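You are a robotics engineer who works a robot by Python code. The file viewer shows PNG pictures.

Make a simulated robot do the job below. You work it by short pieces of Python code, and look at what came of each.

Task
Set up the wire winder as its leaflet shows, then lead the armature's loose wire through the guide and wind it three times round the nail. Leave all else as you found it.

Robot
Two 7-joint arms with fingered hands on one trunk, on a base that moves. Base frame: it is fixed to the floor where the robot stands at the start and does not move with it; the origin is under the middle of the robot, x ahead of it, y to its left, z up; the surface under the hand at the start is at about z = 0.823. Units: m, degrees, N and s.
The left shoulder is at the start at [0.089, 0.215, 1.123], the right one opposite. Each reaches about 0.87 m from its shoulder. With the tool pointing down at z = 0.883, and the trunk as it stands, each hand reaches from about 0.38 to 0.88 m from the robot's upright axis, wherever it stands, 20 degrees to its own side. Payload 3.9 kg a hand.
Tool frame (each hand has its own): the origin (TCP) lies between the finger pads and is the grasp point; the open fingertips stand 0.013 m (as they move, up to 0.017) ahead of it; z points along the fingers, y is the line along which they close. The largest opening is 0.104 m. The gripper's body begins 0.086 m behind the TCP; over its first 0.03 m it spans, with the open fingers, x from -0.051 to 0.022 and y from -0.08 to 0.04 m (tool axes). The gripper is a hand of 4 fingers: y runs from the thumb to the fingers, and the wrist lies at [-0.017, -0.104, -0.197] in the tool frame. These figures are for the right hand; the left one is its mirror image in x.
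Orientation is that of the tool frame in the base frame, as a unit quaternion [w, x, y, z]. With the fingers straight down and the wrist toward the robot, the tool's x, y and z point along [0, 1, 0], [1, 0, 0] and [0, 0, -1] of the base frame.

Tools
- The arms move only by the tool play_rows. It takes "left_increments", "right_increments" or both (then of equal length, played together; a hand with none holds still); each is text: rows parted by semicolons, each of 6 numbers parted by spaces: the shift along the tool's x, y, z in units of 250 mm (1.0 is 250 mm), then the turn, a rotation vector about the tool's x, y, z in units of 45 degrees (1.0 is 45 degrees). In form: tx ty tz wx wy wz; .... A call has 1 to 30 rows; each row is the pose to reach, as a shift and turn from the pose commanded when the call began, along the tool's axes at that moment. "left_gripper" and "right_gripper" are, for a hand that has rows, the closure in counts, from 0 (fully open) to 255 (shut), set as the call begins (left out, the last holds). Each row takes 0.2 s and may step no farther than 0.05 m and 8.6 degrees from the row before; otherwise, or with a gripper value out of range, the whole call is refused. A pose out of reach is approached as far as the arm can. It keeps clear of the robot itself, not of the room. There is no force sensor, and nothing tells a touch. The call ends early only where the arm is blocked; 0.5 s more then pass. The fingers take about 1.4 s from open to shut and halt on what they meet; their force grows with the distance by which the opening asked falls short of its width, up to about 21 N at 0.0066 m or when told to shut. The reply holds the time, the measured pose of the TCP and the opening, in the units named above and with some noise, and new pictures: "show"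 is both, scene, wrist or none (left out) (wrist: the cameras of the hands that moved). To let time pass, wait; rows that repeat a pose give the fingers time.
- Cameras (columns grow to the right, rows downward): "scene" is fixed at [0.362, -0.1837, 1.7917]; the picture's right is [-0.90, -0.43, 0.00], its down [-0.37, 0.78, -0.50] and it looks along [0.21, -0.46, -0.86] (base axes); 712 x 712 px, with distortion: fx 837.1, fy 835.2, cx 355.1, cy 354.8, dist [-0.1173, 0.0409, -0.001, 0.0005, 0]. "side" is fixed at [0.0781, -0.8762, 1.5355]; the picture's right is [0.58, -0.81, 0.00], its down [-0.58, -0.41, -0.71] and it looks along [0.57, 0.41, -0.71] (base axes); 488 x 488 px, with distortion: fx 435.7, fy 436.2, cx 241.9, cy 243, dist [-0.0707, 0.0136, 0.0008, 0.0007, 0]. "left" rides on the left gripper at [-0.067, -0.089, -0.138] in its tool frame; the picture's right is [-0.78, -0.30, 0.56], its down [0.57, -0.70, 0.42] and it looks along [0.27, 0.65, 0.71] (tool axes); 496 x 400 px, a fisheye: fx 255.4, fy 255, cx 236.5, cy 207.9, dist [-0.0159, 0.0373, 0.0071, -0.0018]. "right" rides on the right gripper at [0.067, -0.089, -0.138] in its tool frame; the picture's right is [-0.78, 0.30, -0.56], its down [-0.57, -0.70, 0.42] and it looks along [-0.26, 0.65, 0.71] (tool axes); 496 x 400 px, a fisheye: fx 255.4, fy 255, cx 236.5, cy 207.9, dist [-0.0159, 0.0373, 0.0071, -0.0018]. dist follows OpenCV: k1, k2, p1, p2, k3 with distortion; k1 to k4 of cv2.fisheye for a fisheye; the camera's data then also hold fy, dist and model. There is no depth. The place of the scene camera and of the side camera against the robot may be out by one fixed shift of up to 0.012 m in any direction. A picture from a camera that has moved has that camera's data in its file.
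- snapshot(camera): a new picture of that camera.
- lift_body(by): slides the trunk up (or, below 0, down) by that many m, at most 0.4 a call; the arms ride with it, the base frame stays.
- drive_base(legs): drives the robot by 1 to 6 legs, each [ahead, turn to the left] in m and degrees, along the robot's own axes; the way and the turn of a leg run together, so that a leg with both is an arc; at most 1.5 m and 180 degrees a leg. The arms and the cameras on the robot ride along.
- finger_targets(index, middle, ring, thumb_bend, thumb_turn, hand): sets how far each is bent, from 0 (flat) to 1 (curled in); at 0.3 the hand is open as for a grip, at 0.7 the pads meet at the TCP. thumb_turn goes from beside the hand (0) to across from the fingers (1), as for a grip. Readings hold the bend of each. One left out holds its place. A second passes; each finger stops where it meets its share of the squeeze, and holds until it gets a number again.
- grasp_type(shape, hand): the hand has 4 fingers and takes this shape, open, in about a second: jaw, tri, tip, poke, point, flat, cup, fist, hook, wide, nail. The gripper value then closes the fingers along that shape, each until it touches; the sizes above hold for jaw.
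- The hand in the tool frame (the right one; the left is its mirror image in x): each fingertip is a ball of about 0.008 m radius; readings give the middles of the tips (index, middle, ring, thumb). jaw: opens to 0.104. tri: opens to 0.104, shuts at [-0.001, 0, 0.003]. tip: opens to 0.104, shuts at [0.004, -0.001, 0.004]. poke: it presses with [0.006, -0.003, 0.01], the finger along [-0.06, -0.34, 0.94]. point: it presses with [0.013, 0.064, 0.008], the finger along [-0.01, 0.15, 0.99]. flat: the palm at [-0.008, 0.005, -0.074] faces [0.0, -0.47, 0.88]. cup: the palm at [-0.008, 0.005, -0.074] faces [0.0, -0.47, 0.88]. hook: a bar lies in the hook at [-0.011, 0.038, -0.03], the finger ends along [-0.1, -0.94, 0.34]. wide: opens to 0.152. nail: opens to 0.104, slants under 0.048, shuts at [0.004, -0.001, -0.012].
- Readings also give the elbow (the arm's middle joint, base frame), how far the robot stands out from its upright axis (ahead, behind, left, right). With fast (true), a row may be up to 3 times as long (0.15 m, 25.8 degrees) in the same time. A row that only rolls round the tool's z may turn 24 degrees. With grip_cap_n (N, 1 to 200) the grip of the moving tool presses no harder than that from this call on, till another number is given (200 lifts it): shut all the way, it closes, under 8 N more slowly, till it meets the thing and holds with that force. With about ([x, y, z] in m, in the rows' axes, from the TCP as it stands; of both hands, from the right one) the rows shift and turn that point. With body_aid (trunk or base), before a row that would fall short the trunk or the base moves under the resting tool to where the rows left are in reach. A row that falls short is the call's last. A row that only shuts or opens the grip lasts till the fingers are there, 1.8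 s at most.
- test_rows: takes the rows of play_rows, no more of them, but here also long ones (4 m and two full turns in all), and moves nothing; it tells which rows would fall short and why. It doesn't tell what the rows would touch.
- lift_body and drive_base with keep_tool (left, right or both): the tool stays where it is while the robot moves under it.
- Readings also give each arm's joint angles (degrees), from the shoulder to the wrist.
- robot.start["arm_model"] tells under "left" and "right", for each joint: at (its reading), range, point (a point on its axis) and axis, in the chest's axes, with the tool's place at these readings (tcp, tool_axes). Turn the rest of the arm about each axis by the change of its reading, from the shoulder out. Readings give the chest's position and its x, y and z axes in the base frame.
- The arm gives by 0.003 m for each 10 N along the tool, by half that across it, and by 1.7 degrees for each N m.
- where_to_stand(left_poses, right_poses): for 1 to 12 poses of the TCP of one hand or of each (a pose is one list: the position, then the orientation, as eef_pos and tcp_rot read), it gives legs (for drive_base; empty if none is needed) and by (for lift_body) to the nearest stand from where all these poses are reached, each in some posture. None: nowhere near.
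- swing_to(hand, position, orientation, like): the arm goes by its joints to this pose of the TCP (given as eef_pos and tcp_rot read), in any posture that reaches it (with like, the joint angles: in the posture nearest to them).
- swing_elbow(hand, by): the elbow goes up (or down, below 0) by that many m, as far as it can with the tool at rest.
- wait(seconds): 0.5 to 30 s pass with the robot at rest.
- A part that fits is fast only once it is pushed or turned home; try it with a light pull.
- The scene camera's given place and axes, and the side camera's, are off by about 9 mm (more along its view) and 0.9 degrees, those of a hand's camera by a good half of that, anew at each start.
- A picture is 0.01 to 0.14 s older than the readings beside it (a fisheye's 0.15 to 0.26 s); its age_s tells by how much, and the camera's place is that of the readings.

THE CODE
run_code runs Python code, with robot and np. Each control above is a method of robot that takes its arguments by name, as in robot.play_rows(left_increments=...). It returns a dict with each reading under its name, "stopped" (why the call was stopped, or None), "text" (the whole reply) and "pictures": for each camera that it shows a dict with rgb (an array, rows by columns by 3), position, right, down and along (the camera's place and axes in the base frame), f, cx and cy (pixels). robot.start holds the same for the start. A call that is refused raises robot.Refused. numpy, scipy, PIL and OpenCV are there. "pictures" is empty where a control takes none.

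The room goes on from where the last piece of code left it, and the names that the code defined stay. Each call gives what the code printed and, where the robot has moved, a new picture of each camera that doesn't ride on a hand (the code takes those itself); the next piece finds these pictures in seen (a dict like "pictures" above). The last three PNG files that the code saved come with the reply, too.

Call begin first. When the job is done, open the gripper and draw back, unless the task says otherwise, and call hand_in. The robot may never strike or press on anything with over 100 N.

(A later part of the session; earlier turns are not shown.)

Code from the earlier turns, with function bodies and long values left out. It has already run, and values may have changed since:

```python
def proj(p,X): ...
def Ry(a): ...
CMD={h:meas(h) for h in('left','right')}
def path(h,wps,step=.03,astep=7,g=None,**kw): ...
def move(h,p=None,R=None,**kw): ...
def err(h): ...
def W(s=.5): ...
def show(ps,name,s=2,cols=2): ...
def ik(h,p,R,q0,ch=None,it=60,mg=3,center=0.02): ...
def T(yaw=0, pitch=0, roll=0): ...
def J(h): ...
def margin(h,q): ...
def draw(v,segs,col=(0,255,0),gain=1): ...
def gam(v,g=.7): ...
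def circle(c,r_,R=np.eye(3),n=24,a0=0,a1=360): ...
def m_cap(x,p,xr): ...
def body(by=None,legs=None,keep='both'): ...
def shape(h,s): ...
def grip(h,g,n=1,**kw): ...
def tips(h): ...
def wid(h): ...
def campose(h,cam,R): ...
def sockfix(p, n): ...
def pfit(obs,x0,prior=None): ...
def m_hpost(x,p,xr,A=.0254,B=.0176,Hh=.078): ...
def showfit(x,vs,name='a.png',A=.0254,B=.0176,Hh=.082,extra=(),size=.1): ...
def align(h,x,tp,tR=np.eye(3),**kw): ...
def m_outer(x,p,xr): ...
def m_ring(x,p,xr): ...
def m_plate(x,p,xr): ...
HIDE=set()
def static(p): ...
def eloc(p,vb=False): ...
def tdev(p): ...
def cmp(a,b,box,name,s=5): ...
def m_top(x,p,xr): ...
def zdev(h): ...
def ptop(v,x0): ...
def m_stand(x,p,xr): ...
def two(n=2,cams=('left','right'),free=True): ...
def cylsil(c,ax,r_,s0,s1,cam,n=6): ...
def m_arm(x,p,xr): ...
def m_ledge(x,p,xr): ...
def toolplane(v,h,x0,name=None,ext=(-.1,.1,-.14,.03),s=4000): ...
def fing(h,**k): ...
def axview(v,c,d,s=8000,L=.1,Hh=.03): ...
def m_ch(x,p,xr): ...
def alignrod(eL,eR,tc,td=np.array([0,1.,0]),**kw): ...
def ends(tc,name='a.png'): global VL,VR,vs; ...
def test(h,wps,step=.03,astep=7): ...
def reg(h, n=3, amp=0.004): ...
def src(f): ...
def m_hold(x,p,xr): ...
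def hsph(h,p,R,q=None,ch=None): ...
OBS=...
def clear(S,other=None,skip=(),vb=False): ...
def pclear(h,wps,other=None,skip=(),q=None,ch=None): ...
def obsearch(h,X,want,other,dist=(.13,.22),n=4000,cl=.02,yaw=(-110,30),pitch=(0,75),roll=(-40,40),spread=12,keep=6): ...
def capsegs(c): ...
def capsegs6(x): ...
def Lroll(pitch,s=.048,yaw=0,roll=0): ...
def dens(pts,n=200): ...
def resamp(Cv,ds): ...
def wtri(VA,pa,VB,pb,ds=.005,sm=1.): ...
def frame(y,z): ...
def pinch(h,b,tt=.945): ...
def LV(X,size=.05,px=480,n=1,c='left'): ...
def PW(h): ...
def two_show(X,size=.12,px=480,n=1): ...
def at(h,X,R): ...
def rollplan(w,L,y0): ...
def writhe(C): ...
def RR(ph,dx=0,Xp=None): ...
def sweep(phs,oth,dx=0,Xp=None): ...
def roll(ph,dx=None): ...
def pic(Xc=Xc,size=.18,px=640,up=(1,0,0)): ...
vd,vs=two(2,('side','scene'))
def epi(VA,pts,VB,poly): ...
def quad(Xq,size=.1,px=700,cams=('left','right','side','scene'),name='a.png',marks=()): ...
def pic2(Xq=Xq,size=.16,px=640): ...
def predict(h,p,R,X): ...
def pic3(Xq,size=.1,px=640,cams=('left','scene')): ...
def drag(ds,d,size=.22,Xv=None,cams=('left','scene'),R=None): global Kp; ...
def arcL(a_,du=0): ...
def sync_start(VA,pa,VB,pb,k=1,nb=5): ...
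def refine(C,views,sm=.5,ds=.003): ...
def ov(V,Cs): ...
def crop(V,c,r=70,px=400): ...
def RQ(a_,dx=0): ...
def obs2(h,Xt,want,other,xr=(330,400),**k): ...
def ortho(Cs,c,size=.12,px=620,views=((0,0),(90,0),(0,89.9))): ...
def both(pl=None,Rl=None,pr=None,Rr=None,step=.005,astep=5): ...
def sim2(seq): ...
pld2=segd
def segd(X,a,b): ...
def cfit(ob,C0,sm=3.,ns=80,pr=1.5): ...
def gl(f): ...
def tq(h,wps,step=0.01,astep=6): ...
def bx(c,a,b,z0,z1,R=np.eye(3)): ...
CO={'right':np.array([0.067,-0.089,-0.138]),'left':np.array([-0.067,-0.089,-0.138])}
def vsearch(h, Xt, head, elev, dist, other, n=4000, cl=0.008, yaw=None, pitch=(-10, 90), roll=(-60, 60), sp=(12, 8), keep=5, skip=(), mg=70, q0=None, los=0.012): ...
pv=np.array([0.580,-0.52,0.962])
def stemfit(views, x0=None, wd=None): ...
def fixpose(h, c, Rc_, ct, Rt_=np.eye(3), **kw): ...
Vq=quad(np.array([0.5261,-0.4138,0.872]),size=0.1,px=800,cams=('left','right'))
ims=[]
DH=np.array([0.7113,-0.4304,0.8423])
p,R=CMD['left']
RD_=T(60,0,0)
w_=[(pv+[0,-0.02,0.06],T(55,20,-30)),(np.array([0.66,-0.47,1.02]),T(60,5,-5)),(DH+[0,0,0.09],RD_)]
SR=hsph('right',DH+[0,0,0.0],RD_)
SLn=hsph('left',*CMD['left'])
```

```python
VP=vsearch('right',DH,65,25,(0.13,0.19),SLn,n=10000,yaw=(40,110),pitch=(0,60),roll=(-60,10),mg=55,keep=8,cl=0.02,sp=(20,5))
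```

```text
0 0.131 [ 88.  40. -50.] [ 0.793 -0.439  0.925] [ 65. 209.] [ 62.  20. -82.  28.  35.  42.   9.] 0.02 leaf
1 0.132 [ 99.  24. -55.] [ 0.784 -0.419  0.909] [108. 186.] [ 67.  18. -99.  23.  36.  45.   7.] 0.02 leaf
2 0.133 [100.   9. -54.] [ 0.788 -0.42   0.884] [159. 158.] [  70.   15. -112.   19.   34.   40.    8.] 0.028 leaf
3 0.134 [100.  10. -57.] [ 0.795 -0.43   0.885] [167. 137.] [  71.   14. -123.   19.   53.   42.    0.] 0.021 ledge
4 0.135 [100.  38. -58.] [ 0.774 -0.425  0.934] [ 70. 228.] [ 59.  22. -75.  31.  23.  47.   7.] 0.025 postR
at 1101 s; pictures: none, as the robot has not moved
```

```python
Rv=T(90,30,-48); pv2=np.array([0.755,-0.45,0.935])
w_=[(pv+[0,-0.02,0.06],T(58,20,-55)),(np.array([0.70,-0.48,1.0]),T(80,28,-50)),(pv2,Rv)]
print(pclear('right',w_,other=SLn),tq('right',w_,step=0.03),predict('right',pv2,Rv,DH),pv2+Rv@CO['right'])
if 'every' in tq('right',w_,step=0.03) and pclear('right',w_,other=SLn)[0]>0.008:
    path('right',w_,step=0.025)
    Vq=quad(DH,size=0.08,px=800,cams=('right','scene'))
```

```text
(np.float64(0.026), 'postR', 'margin', 19, 'err', np.float64(0.0), array([ 64.,  41., -88.,  63.,  42.,  25.,  -2.])) every row is in reach [ 91.411  224.6812] [ 0.6076 -0.5484  0.9273]
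at 1104 s; pictures: scene, side, a.png
```

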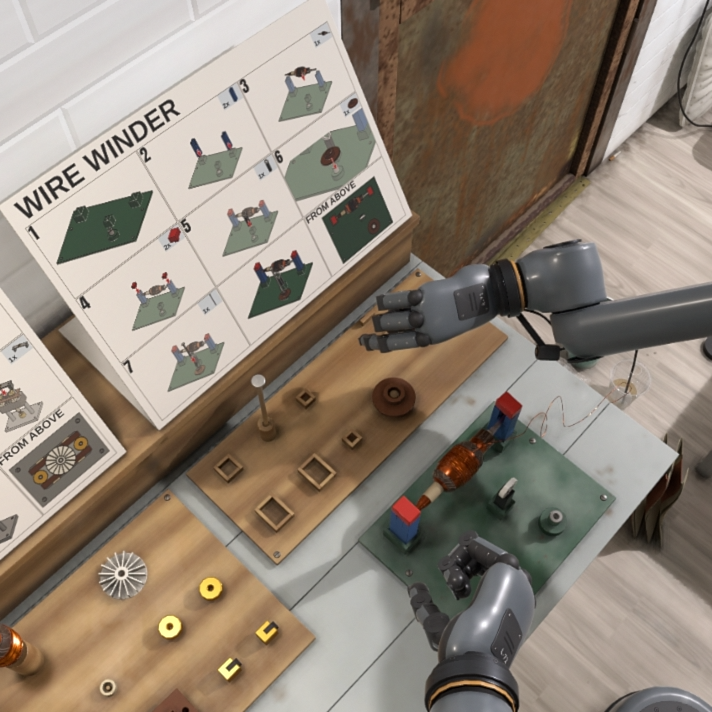

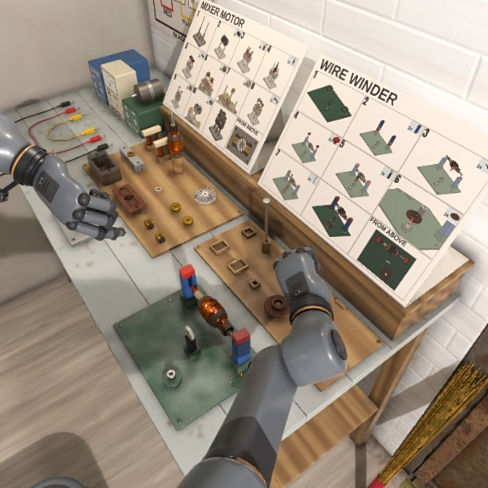

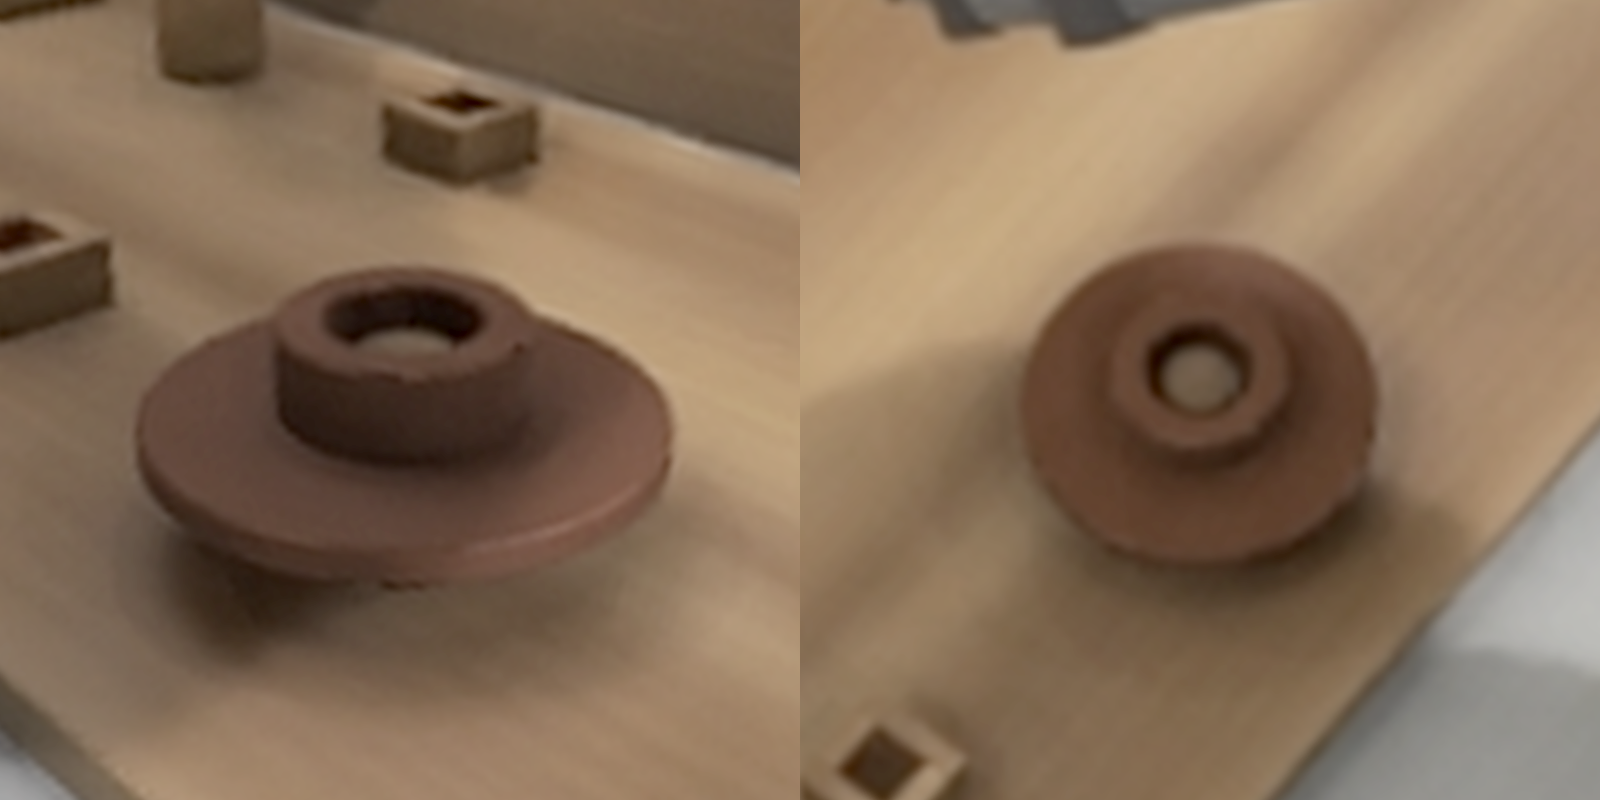

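```python
def circfit(v,pts,c,r0,fixr=False):
    # fit z and lateral offset, radius of a horizontal circle with centre constrained near c
    def f(x):
        cc=np.array([c[0]+x[0]*1e-3,c[1]+x[1]*1e-3,c[2]+x[2]*1e-3])
        Q=np.array(proj(v,np.array(circle(cc,x[3]*1e-3,n=90))))
        return np.r_[pld2(np.array(pts,float),Q),x[0]*x[4-4]*0+ (x[:2]@vd)*30]
    cam=np.array(v['position']) if 'position' in v else None
    return f
v=Vq[0]
print(v.keys())
ims=[]
for v in Vq:
    v2=gam(v,0.7)
    c=np.array([0.7113,-0.4304,0])
    r=draw(v2,[circle(c+[0,0,0.851],0.013,n=48),circle(c+[0,0,0.851],0.008,n=48),circle(c+[0,0,0.842],0.013,n=48),circle(c+[0,0,0.842],0.0262,n=48),circle(c+[0,0,0.838],0.0262,n=48),circle(c+[0,0,0.829],0.013,n=48)])
    ims.append(r if r is not None else v2)
show(ims,'a.png',s=1,cols=2)
```

```text
dict_keys(['rgb', 'position', 'right', 'down', 'along', 'f', 'fy', 'cx', 'cy', 'dist', 'model', 'cam'])
at 1104 s; pictures: a.png
```

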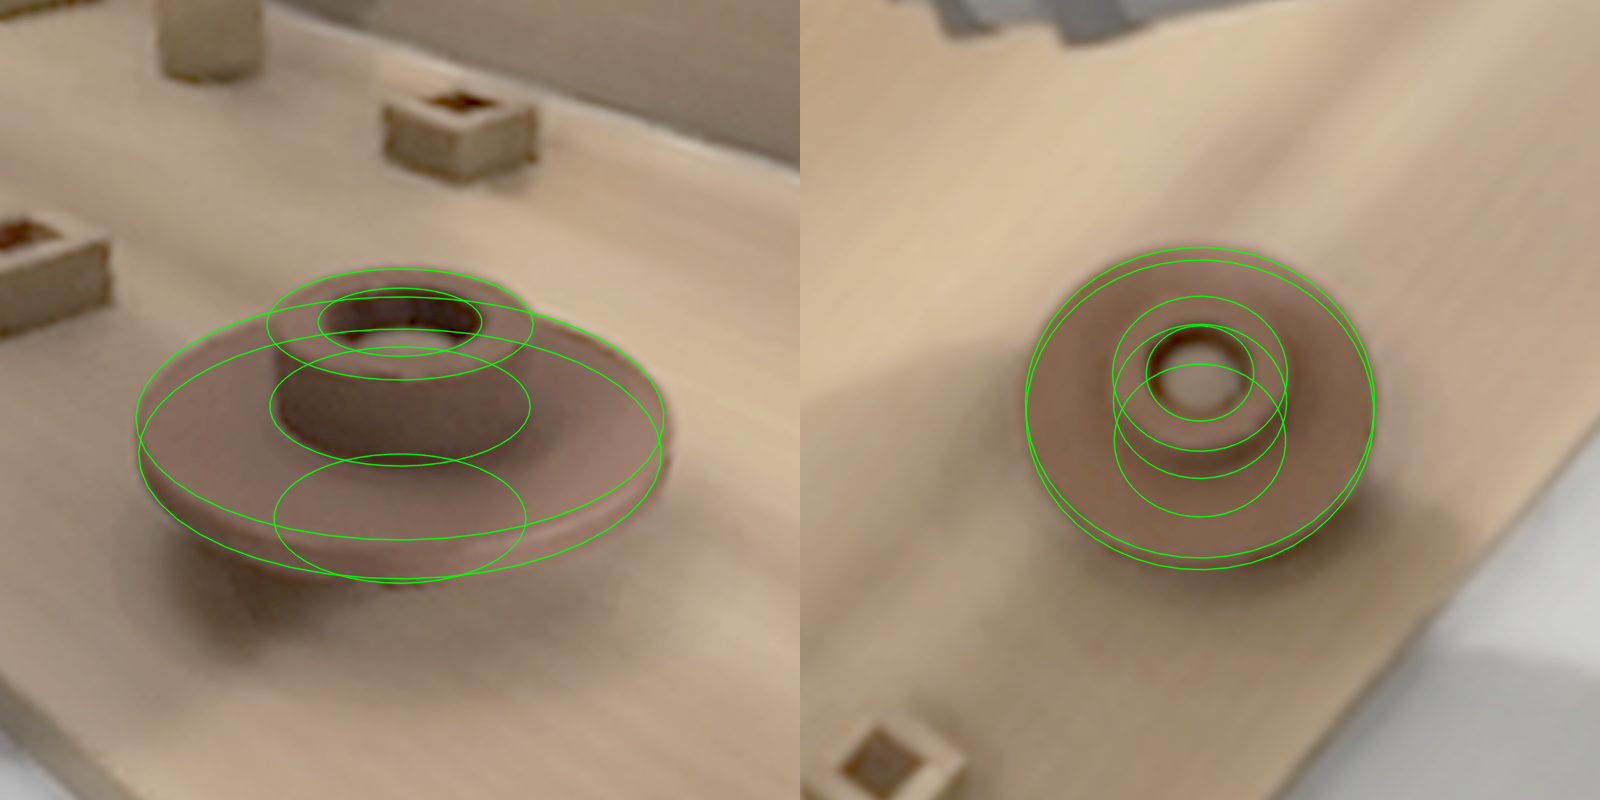

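```python
SP=np.array([0.4691,-0.4409,0.8528])
DG=np.array([0.7115,-0.4307,0.8538])
for yw in (-55,-65,-75):
    R=T(yw);q0=J('left')
    for P in (DG+[0,0,.13],DG,SP+[0,0,.13],SP+[0,0,0.01]):
        q,e=ik('left',P,R,q0,it=150);q0=q
        print(yw,np.round(q),round(e*1e3,1),round(margin('left',q)),clear(hsph('left',P,R,q),None,('bench',)))
```

```text
-55 [ 71.  16. -41.  53.  66. -65. -17.] 0.0 39 (np.float64(0.10266454633152403), 'leaf')
-55 [ 68.   7. -48.  33.  72. -51. -29.] 0.1 30 (np.float64(-0.00019999999999995716), 'bench')
-55 [ 46.  38. -50. 123.  50. -75.  24.] 0.0 21 (np.float64(0.07294425179879845), 'guide')
-55 [ 38.  37. -60. 115.  38. -61.  21.] 0.0 29 (np.float64(0.0053365828219835), 'guide')
-65 [ 76.  14. -42.  42.  76. -67. -33.] 0.0 37 (np.float64(0.10583368654888434), 'leaf')
-65 [ 77.   2. -54.  15.  93. -53. -52.] 13.9 13 (np.float64(-0.00019999999999995716), 'bench')
-65 [  97.   -7. -115.    5.  161.  -78.  -44.] 187.2 3 (np.float64(0.07294425179879845), 'guide')
-65 [  82.  -10. -118.    5.  161.  -64.  -52.] 167.6 3 (np.float64(0.005172813791337839), 'guide')
-75 [ 87.   6. -46.  16.  92. -69. -56.] 4.3 14 (np.float64(0.10957527762914535), 'leaf')
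-75 [ 76.   3. -50.  16.  93. -59. -62.] 31.0 14 (np.float64(-0.00019999999999995716), 'bench')
-75 [  96.   -6. -111.    5.  161.  -82.  -54.] 174.1 3 (np.float64(0.07294425179879845), 'guide')
-75 [  82.   -8. -114.    5.  161.  -69.  -63.] 153.9 3 (np.float64(0.005367131074034052), 'guide')
at 1104 s; pictures: none, as the robot has not moved
```

```python
RDk=T(-40)
SL=hsph('left',DG,RDk)
VP=vsearch('right',DH,90,18,(0.13,0.22),np.r_[SL,hsph('left',DG+[0,0,.06],RDk)],n=14000,yaw=(-10,110),pitch=(0,100),roll=(-90,10),mg=50,keep=8,cl=0.015,sp=(25,8))
```

```text
0 0.188 [ -9.  69. -49.] [ 0.755 -0.758  0.991] [198. 152.] [ 44.  -8.  24.  53.  46.  51. -91.] 0.02 wire
1 0.21 [ 20.  66. -90.] [ 0.773 -0.755  1.04 ] [255. 171.] [ 57.   4.   2.  27.  59.  71. -95.] 0.048 wire
2 0.216 [109.  23. -90.] [ 0.769 -0.537  0.976] [102.  60.] [ 55.  39. -78.  50.  42.  53. -36.] 0.021 bench
3 0.218 [  9.  78. -61.] [ 0.789 -0.773  1.02 ] [270. 311.] [ 51.   4.  12.  35.  49.  58. -73.] 0.042 wire
4 0.219 [ 94.  17. -68.] [ 0.791 -0.525  0.972] [98. 70.] [ 62.  46. -81.  64.  44.  23. -27.] 0.018 other
at 1104 s; pictures: none, as the robot has not moved
```

```python
w_=[(np.array([0.72,-0.52,1.02]),T(80,28,-50)),(np.array([0.60,-0.68,1.06]),T(58,20,-55))]
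print(tq('right',w_,step=0.03));path('right',w_,step=0.03)
shape('left','tri');grip('left',165,n=5,grip_cap_n=8)
print(tips('left'),wid('left'))
w_=[(np.array([0.62,-0.38,1.05]),T(-55,10,0)),(DG+[0,0,0.08],RDk),(DG+[0,0,0.018],RDk)]
print(pclear('left',w_,other=hsph('right',*CMD['right'])),tq('left',w_,step=0.03))
path('left',w_,step=0.025)
print(err('left'),tips('left'))
Vq=quad(DG,size=0.09,px=700,cams=('left','side','right'),marks=[DG+[0,0,-0.003]])
```

```text
every row is in reach
[[-0.009   0.026   0.0042]
 [ 0.0107  0.0262  0.0041]
 [ 0.0306 -0.0071 -0.0538]
 [-0.0004 -0.0268  0.0028]] 0.0361
(np.float64(0.018), 'bench', 'margin', 7, 'err', np.float64(0.0), array([ 66.,  17., -61.,  52.,  62., -47.,   6.])) every row is in reach
(array([ 0.9, -0.8, -3.3]), array([-0.12, -0.22,  0.21])) [[-0.009   0.026   0.0042]
 [ 0.0107  0.0262  0.0041]
 [ 0.0306 -0.0071 -0.0538]
 [-0.0004 -0.0268  0.0028]]
at 1114 s; pictures: scene, side, a.png
```

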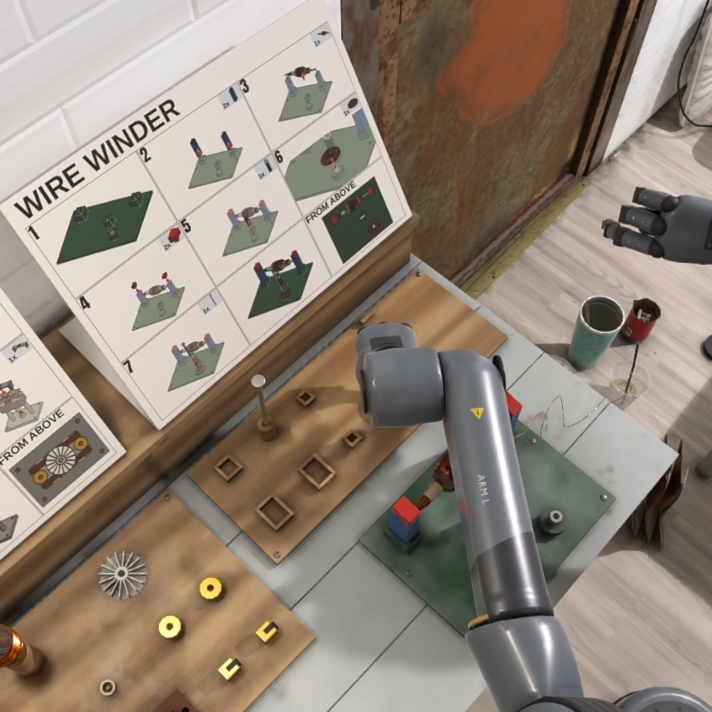

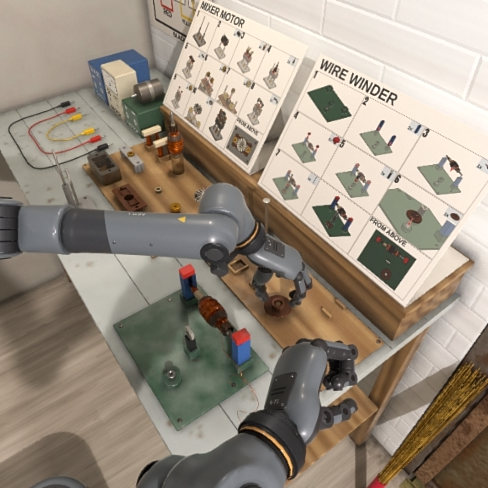

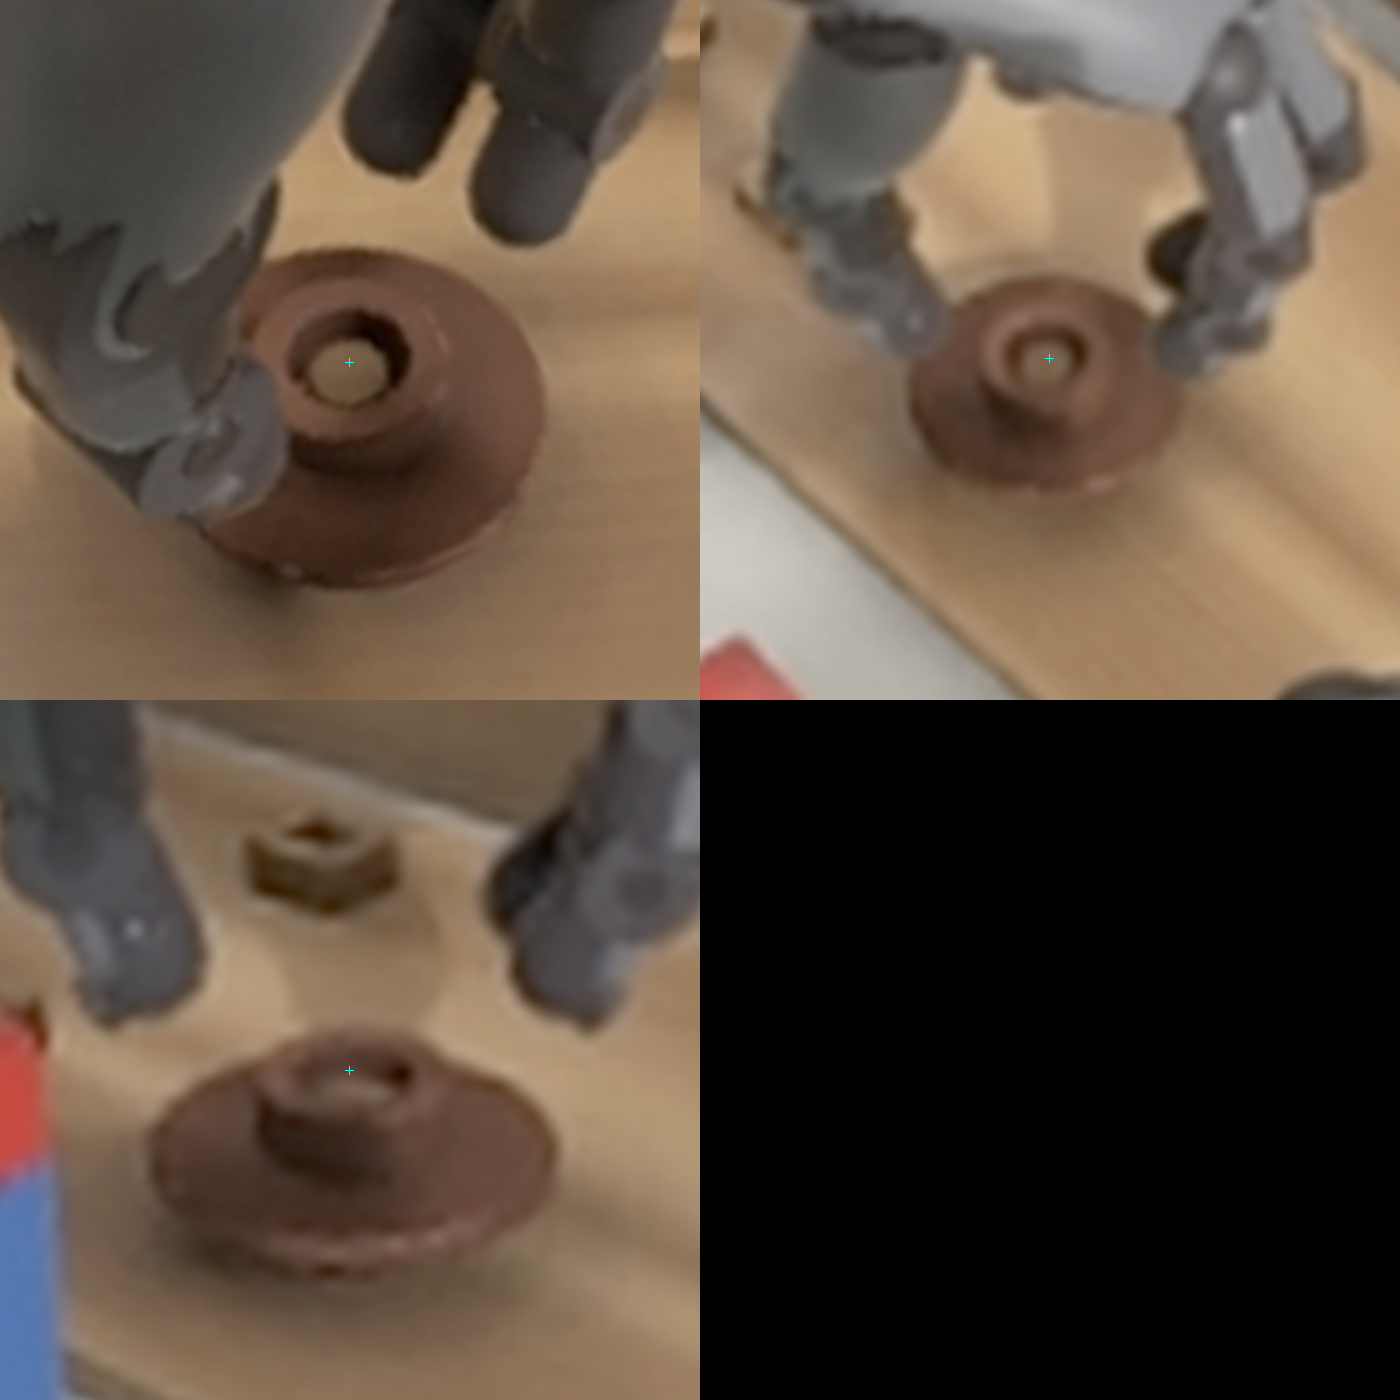

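```python
grip('left',182,n=3)
def merr(h,n=4):
    E=[]
    for i in range(n):
        W(0.5);E.append(err(h)[0])
    return np.mean(E,0).round(1)
print(tips('left'),merr('left'))
for dz in (0.006,0.003,0.0015):
    move('left',DG+[0,0,dz],RDk,step=0.003)
    print(dz,merr('left',2))
Vq=quad(DG,size=0.07,px=700,cams=('left','right'),marks=[DG+[0,0,-0.003]])
```

```text
[[-0.0097  0.0215  0.0038]
 [ 0.0107  0.023   0.0038]
 [ 0.0306 -0.0071 -0.0538]
 [-0.0002 -0.0239  0.003 ]] [ 1.  -0.6 -2.8]
0.006 [-0.2  0.6 -2.1]
0.003 [ 0.6  0.  -3.7]
0.0015 [ 0.2  0.4 -2. ]
at 1122 s; pictures: scene, side, a.png
```

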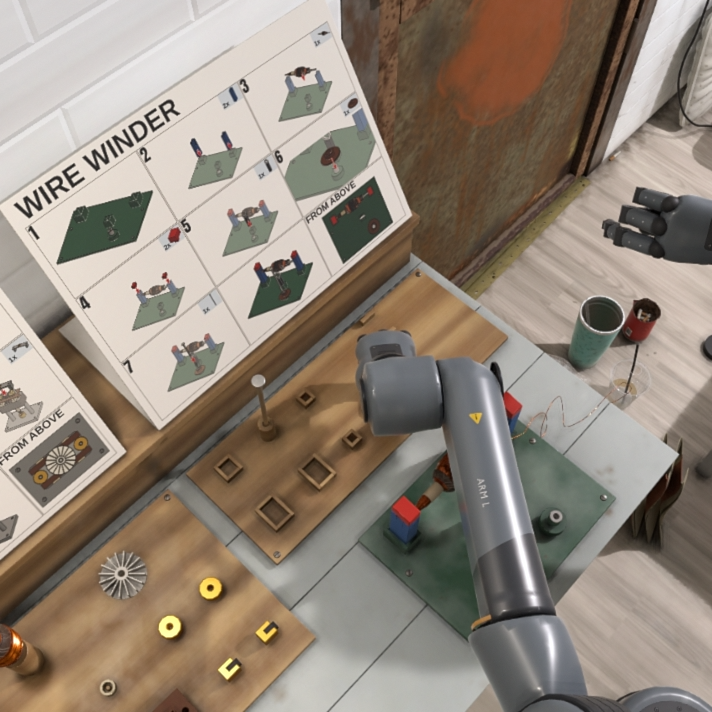

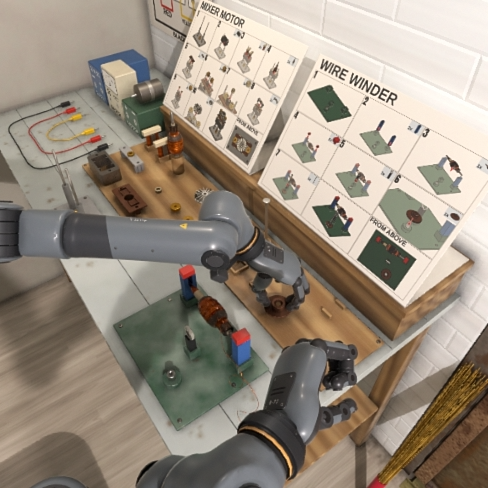

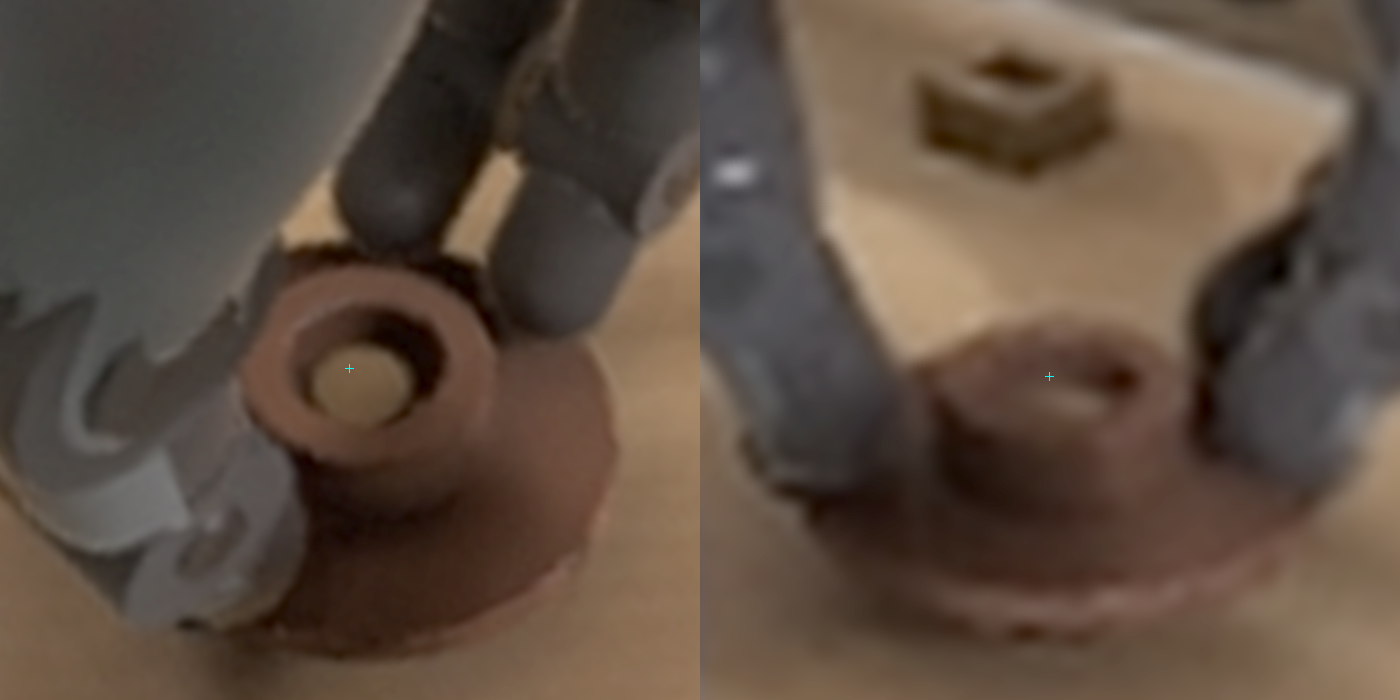

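```python
move('left',DG+[0,0,0.0026],RDk,step=0.003)
grip('left',255,n=8,grip_cap_n=8)
print(tips('left'),wid('left'),merr('left',2))
Vq=quad(DG,size=0.07,px=700,cams=('left','right'),marks=[DG+[0,0,-0.003]])
```

```text
[[-0.0092  0.0212  0.003 ]
 [ 0.0116  0.0202  0.0038]
 [ 0.0308 -0.0052 -0.0602]
 [ 0.0001 -0.0213  0.003 ]] 0.0267 [-0.6  1.  -2.4]
at 1126 s; pictures: scene, side, a.png
```

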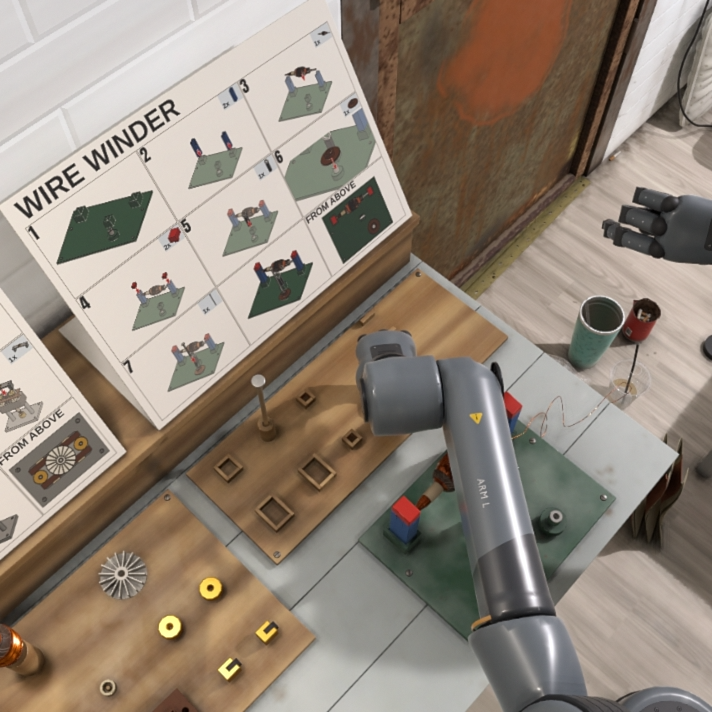

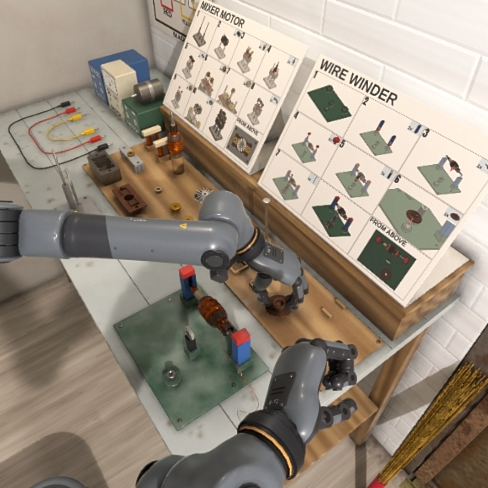

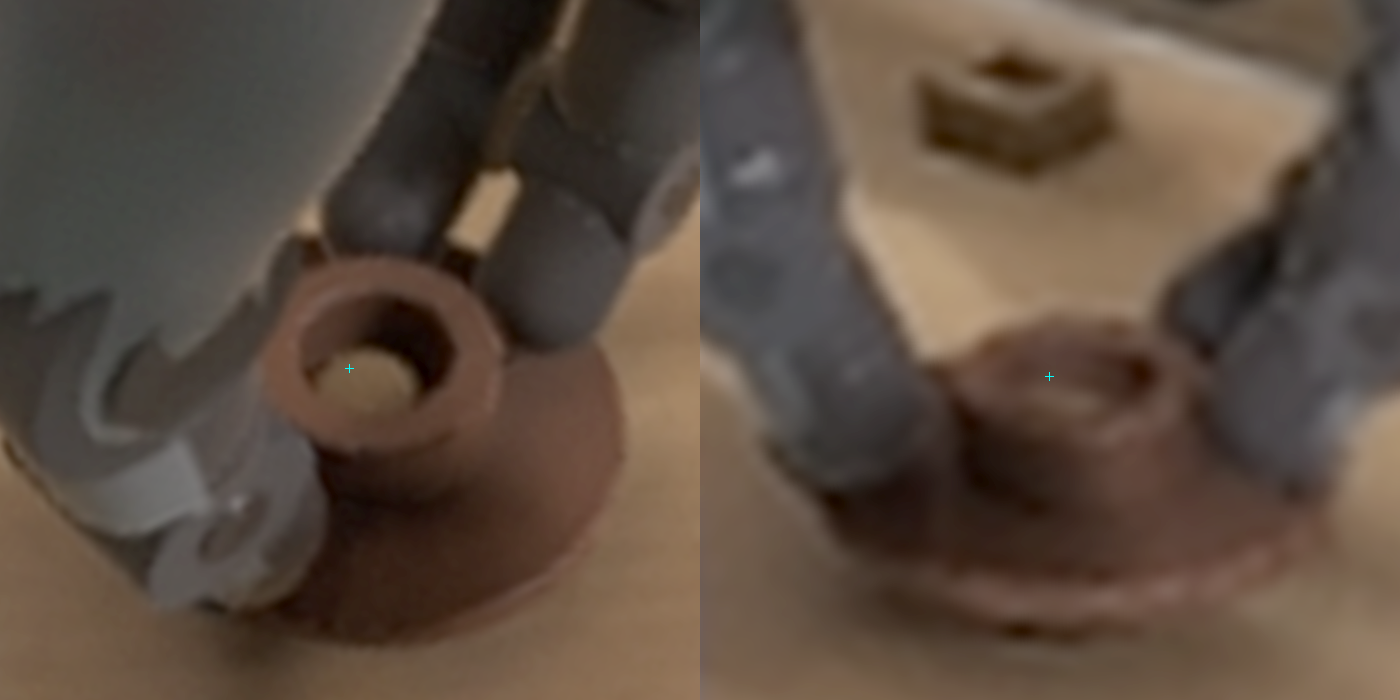

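```python
grip('left',178,n=4)
move('left',DG+[0,0,0.0042],RDk,step=0.003)
W(0.5)
Vq=quad(DG,size=0.07,px=700,cams=('left','right'),marks=[DG+[0,0,-0.003]],name='b.png')
grip('left',255,n=8,grip_cap_n=8)
print(tips('left'),wid('left'),merr('left',2))
Vq=quad(DG,size=0.07,px=700,cams=('left','right'),marks=[DG+[0,0,-0.003]])
```

```text
[[-0.008   0.0184  0.0035]
 [ 0.0111  0.0172  0.0041]
 [ 0.0295 -0.0063 -0.0631]
 [-0.0003 -0.0176  0.0028]] 0.0205 [ 0.  -1.1 -1.5]
at 1132 s; pictures: scene, side, b.png, a.png
```

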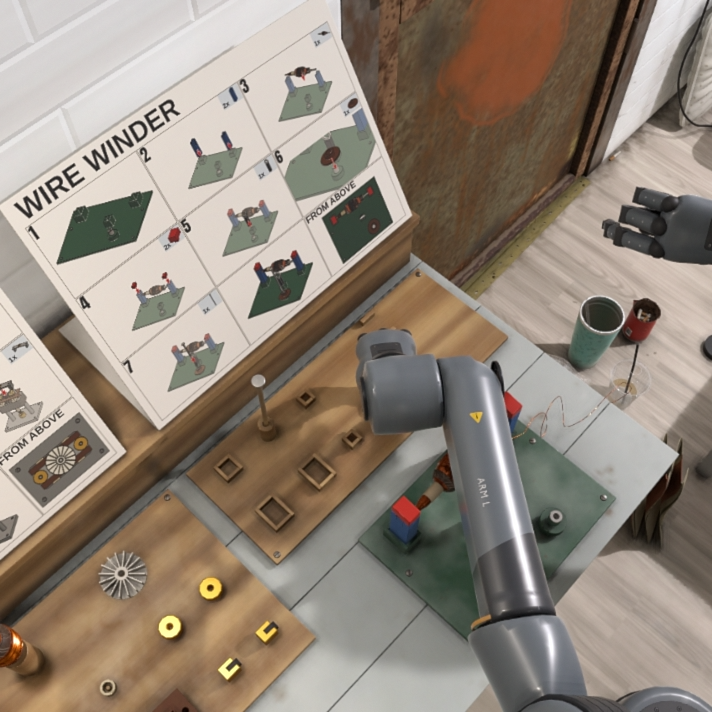

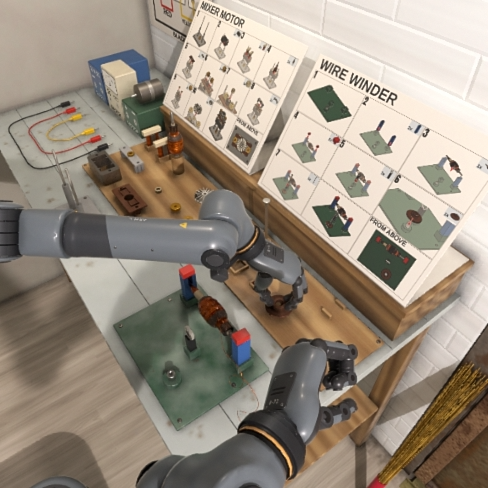

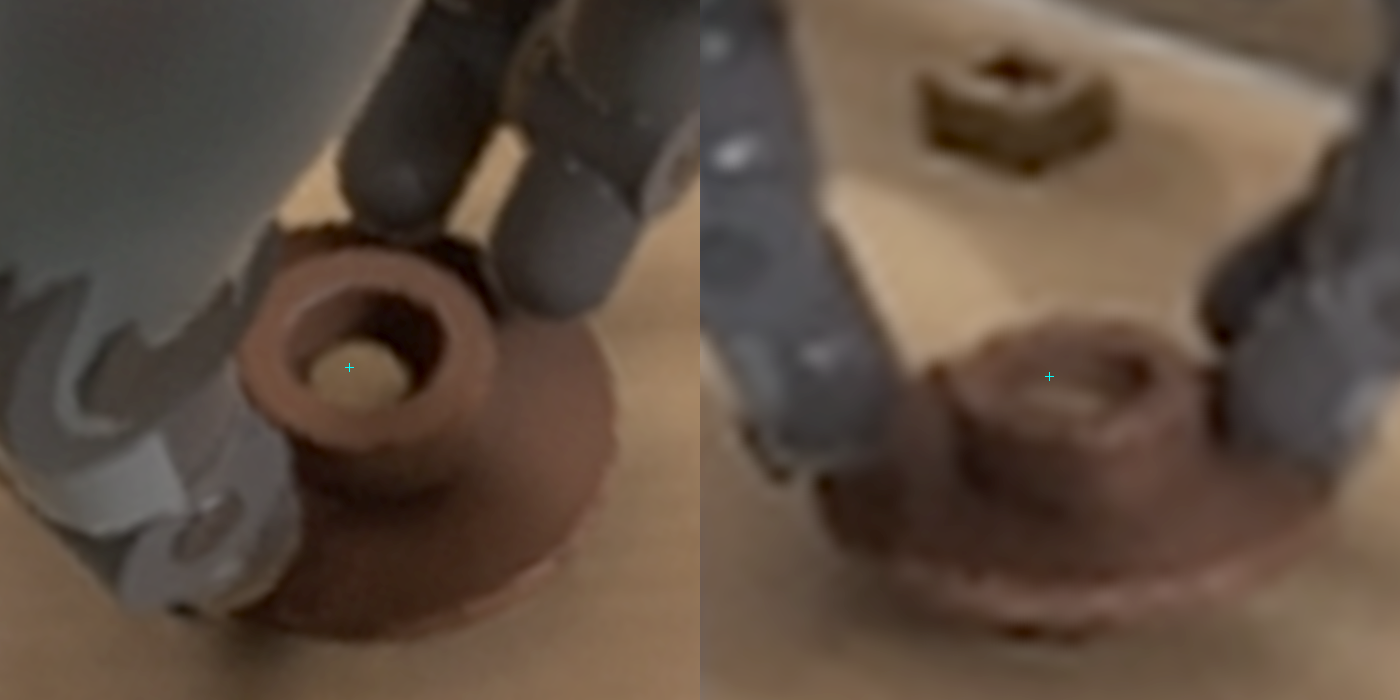

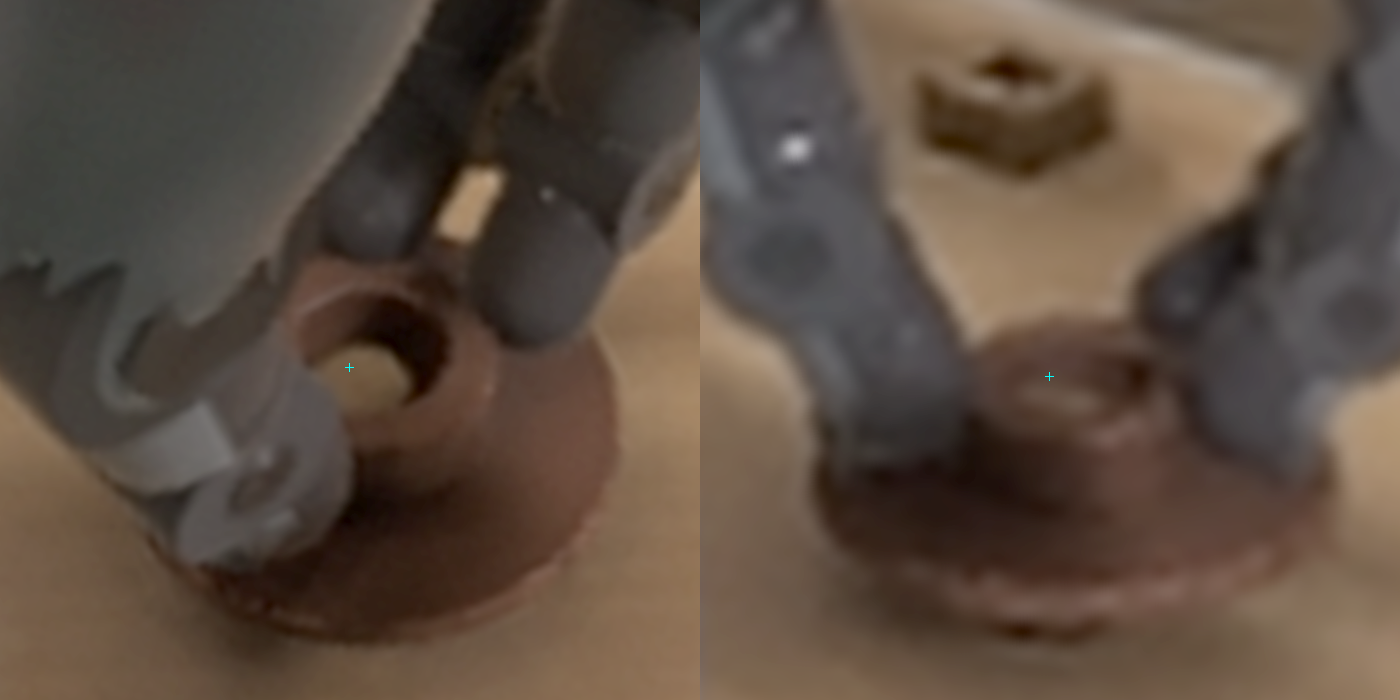

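```python
grip('left',255,n=3,grip_cap_n=1.5)
move('left',DG+[0,0,0.0012],RDk,step=0.001)
W(0.5)
grip('left',255,n=4,grip_cap_n=7)
print(tips('left'),wid('left'),merr('left',2))
move('left',DG+[0,0,0.010],RDk,step=0.002)
Vq=quad(DG+[0,0,0.006],size=0.07,px=700,cams=('left','right'),name='b.png')
W(6)
print(tips('left'),wid('left'))
Vq=quad(DG+[0,0,0.006],size=0.07,px=700,cams=('left','right'))
```

```text
[[-0.008   0.0181  0.004 ]
 [ 0.0113  0.0172  0.0025]
 [ 0.0295 -0.0053 -0.0632]
 [ 0.0006 -0.0172  0.0019]] 0.0212 [-0.7 -0.5 -0.5]
[[-0.008   0.0181  0.004 ]
 [ 0.0113  0.0172  0.0025]
 [ 0.0295 -0.0053 -0.0632]
 [ 0.0006 -0.0172  0.0019]] 0.0211
at 1143 s; pictures: scene, side, b.png, a.png
```

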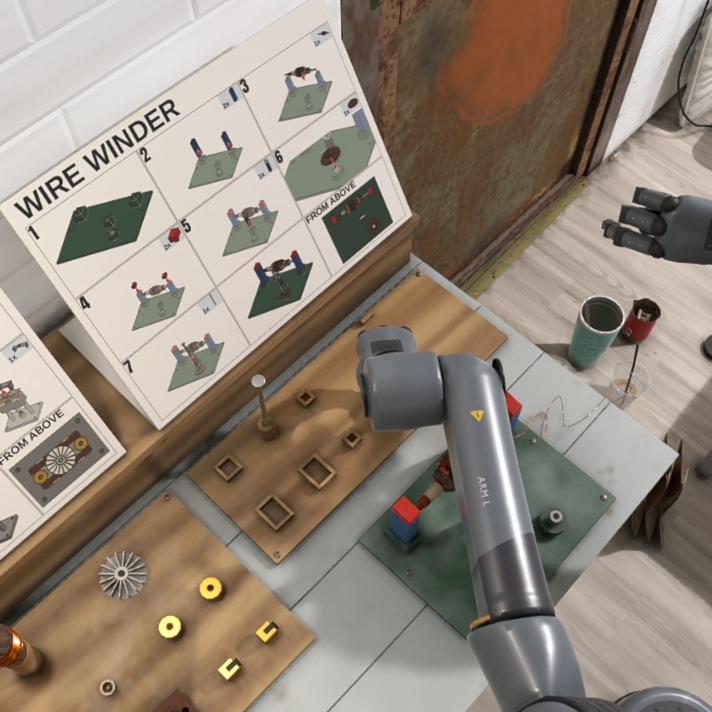

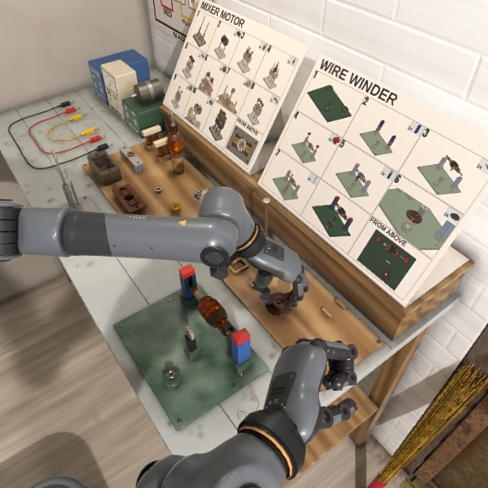

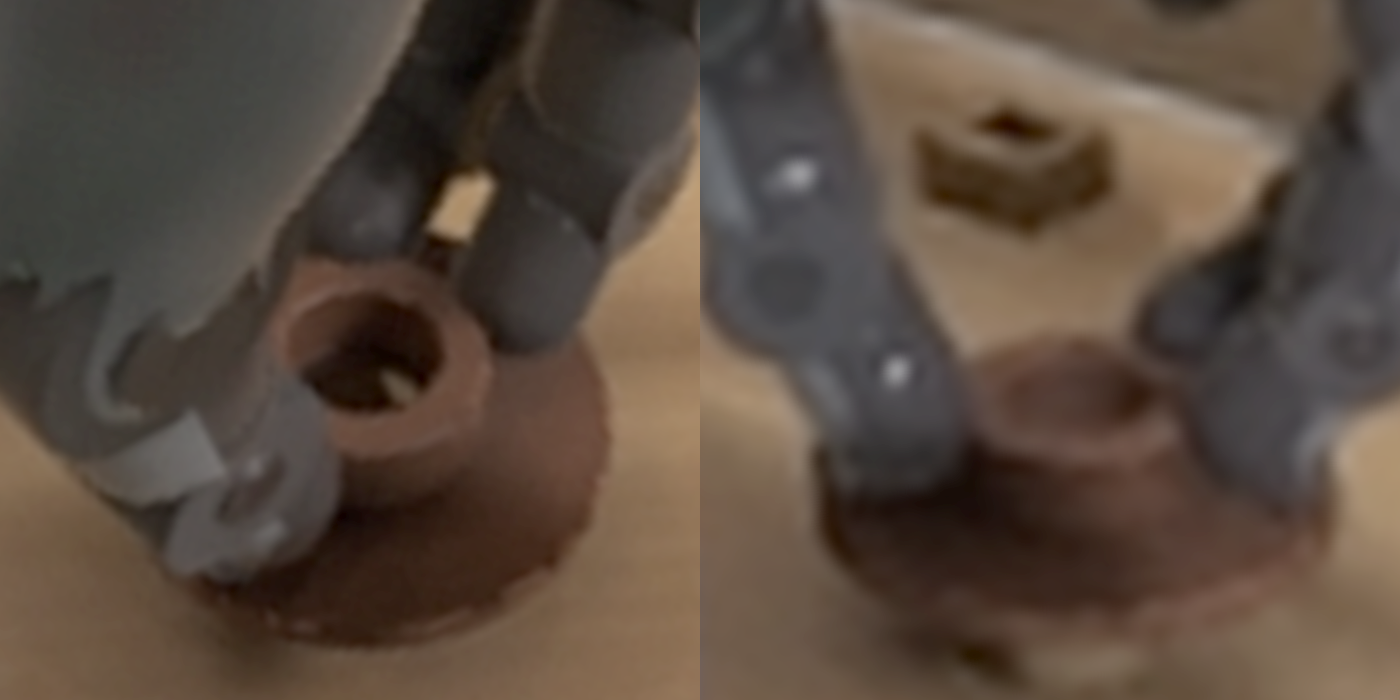

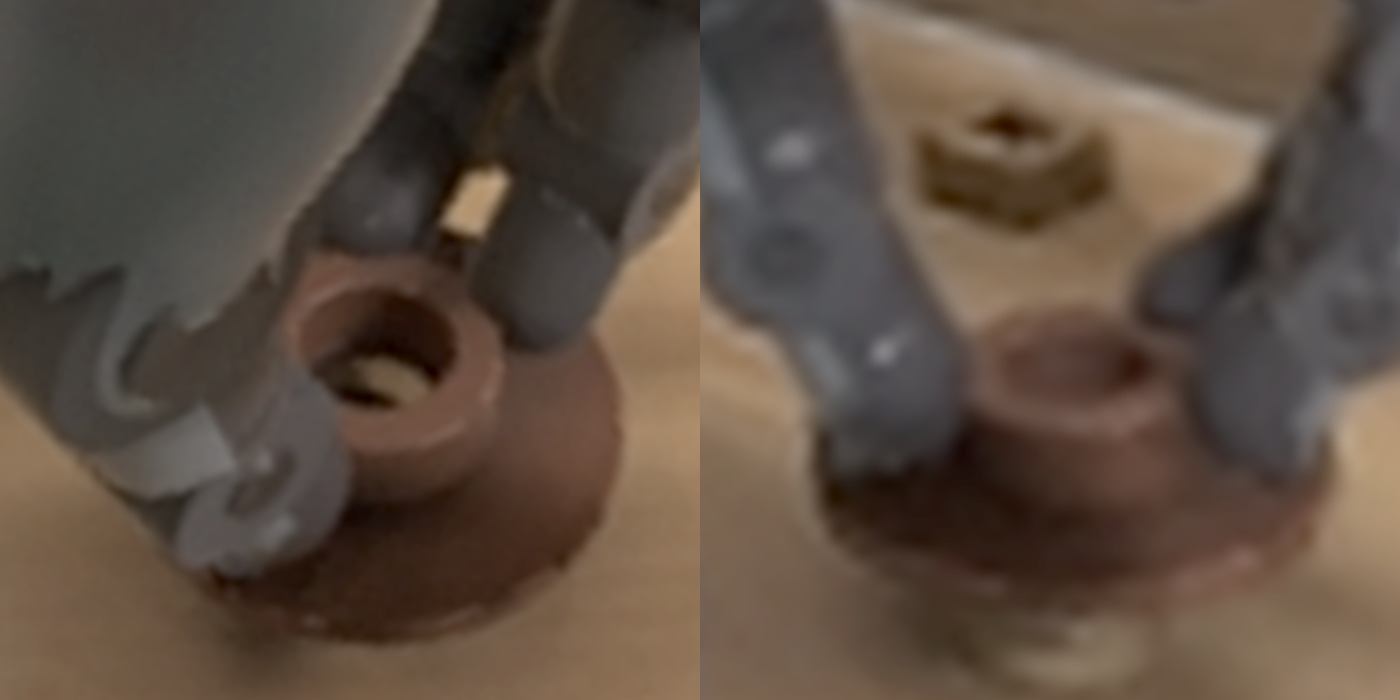

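```python
RS=T(-65)
w_=[(DG+[0,0,0.035],RDk)]
path('left',w_,step=0.005)
w_=[(np.array([0.70,-0.43,0.99]),RDk),(np.array([0.4691,-0.4409,0.99]),RS),(np.array([0.4691,-0.4409,0.895]),RS)]
print(pclear('left',w_,other=hsph('right',*CMD['right'])),tq('left',w_,step=0.03))
path('left',w_,step=0.022,astep=5)
print(tips('left'),wid('left'),J('left'))
SL=np.r_[hsph('left',SP+[0,0,0.01],RS),hsph('left',*CMD['left'])]
VP=vsearch('right',SP,70,10,(0.11,0.2),SL,n=14000,pitch=(-20,100),roll=(-90,30),mg=55,keep=6,cl=0.012,sp=(25,6))
```

```text
(np.float64(0.022), 'guide', 'margin', 22, 'err', np.float64(0.0), array([ 52.,  46., -67., 117.,  55., -53.,  16.])) every row is in reach
[[-0.008   0.0181  0.004 ]
 [ 0.0106  0.0162  0.0043]
 [ 0.0301 -0.0042 -0.0641]
 [ 0.0006 -0.0172  0.0019]] 0.021 [32.8, 30.4, -47.7, 114.7, 46.0, -70.5, 2.2]
0 0.174 [134. -18. -88.] [ 0.392 -0.405  0.897] [105. 292.] [ 11.  62. -61. 117. -24.  21. -46.] 0.018 other
1 0.175 [ 87.  46. -76.] [ 0.502 -0.539  0.952] [ 64. 135.] [-19.  24. -23. 114.  -7.  22. -23.] 0.017 other
2 0.178 [ 89.  33. -63.] [ 0.571 -0.529  0.943] [86. 69.] [  5.  50. -35. 111.  15.   9. -21.] 0.019 postR
3 0.182 [ 89.  34. -67.] [ 0.555 -0.543  0.93 ] [114.  69.] [ -3.  44. -31. 110.   8.  13. -23.] 0.014 bench
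4 0.187 [ 80.  40. -72.] [ 0.508 -0.555  0.942] [ 90. 100.] [-20.  24. -22. 116. -11.  15. -22.] 0.026 other
5 0.189 [ 70.  31. -64.] [ 0.512 -0.551  0.948] [92. 96.] [-18.  25. -24. 122. -21.  -5. -15.] 0.019 other
at 1149 s; pictures: scene, side
```

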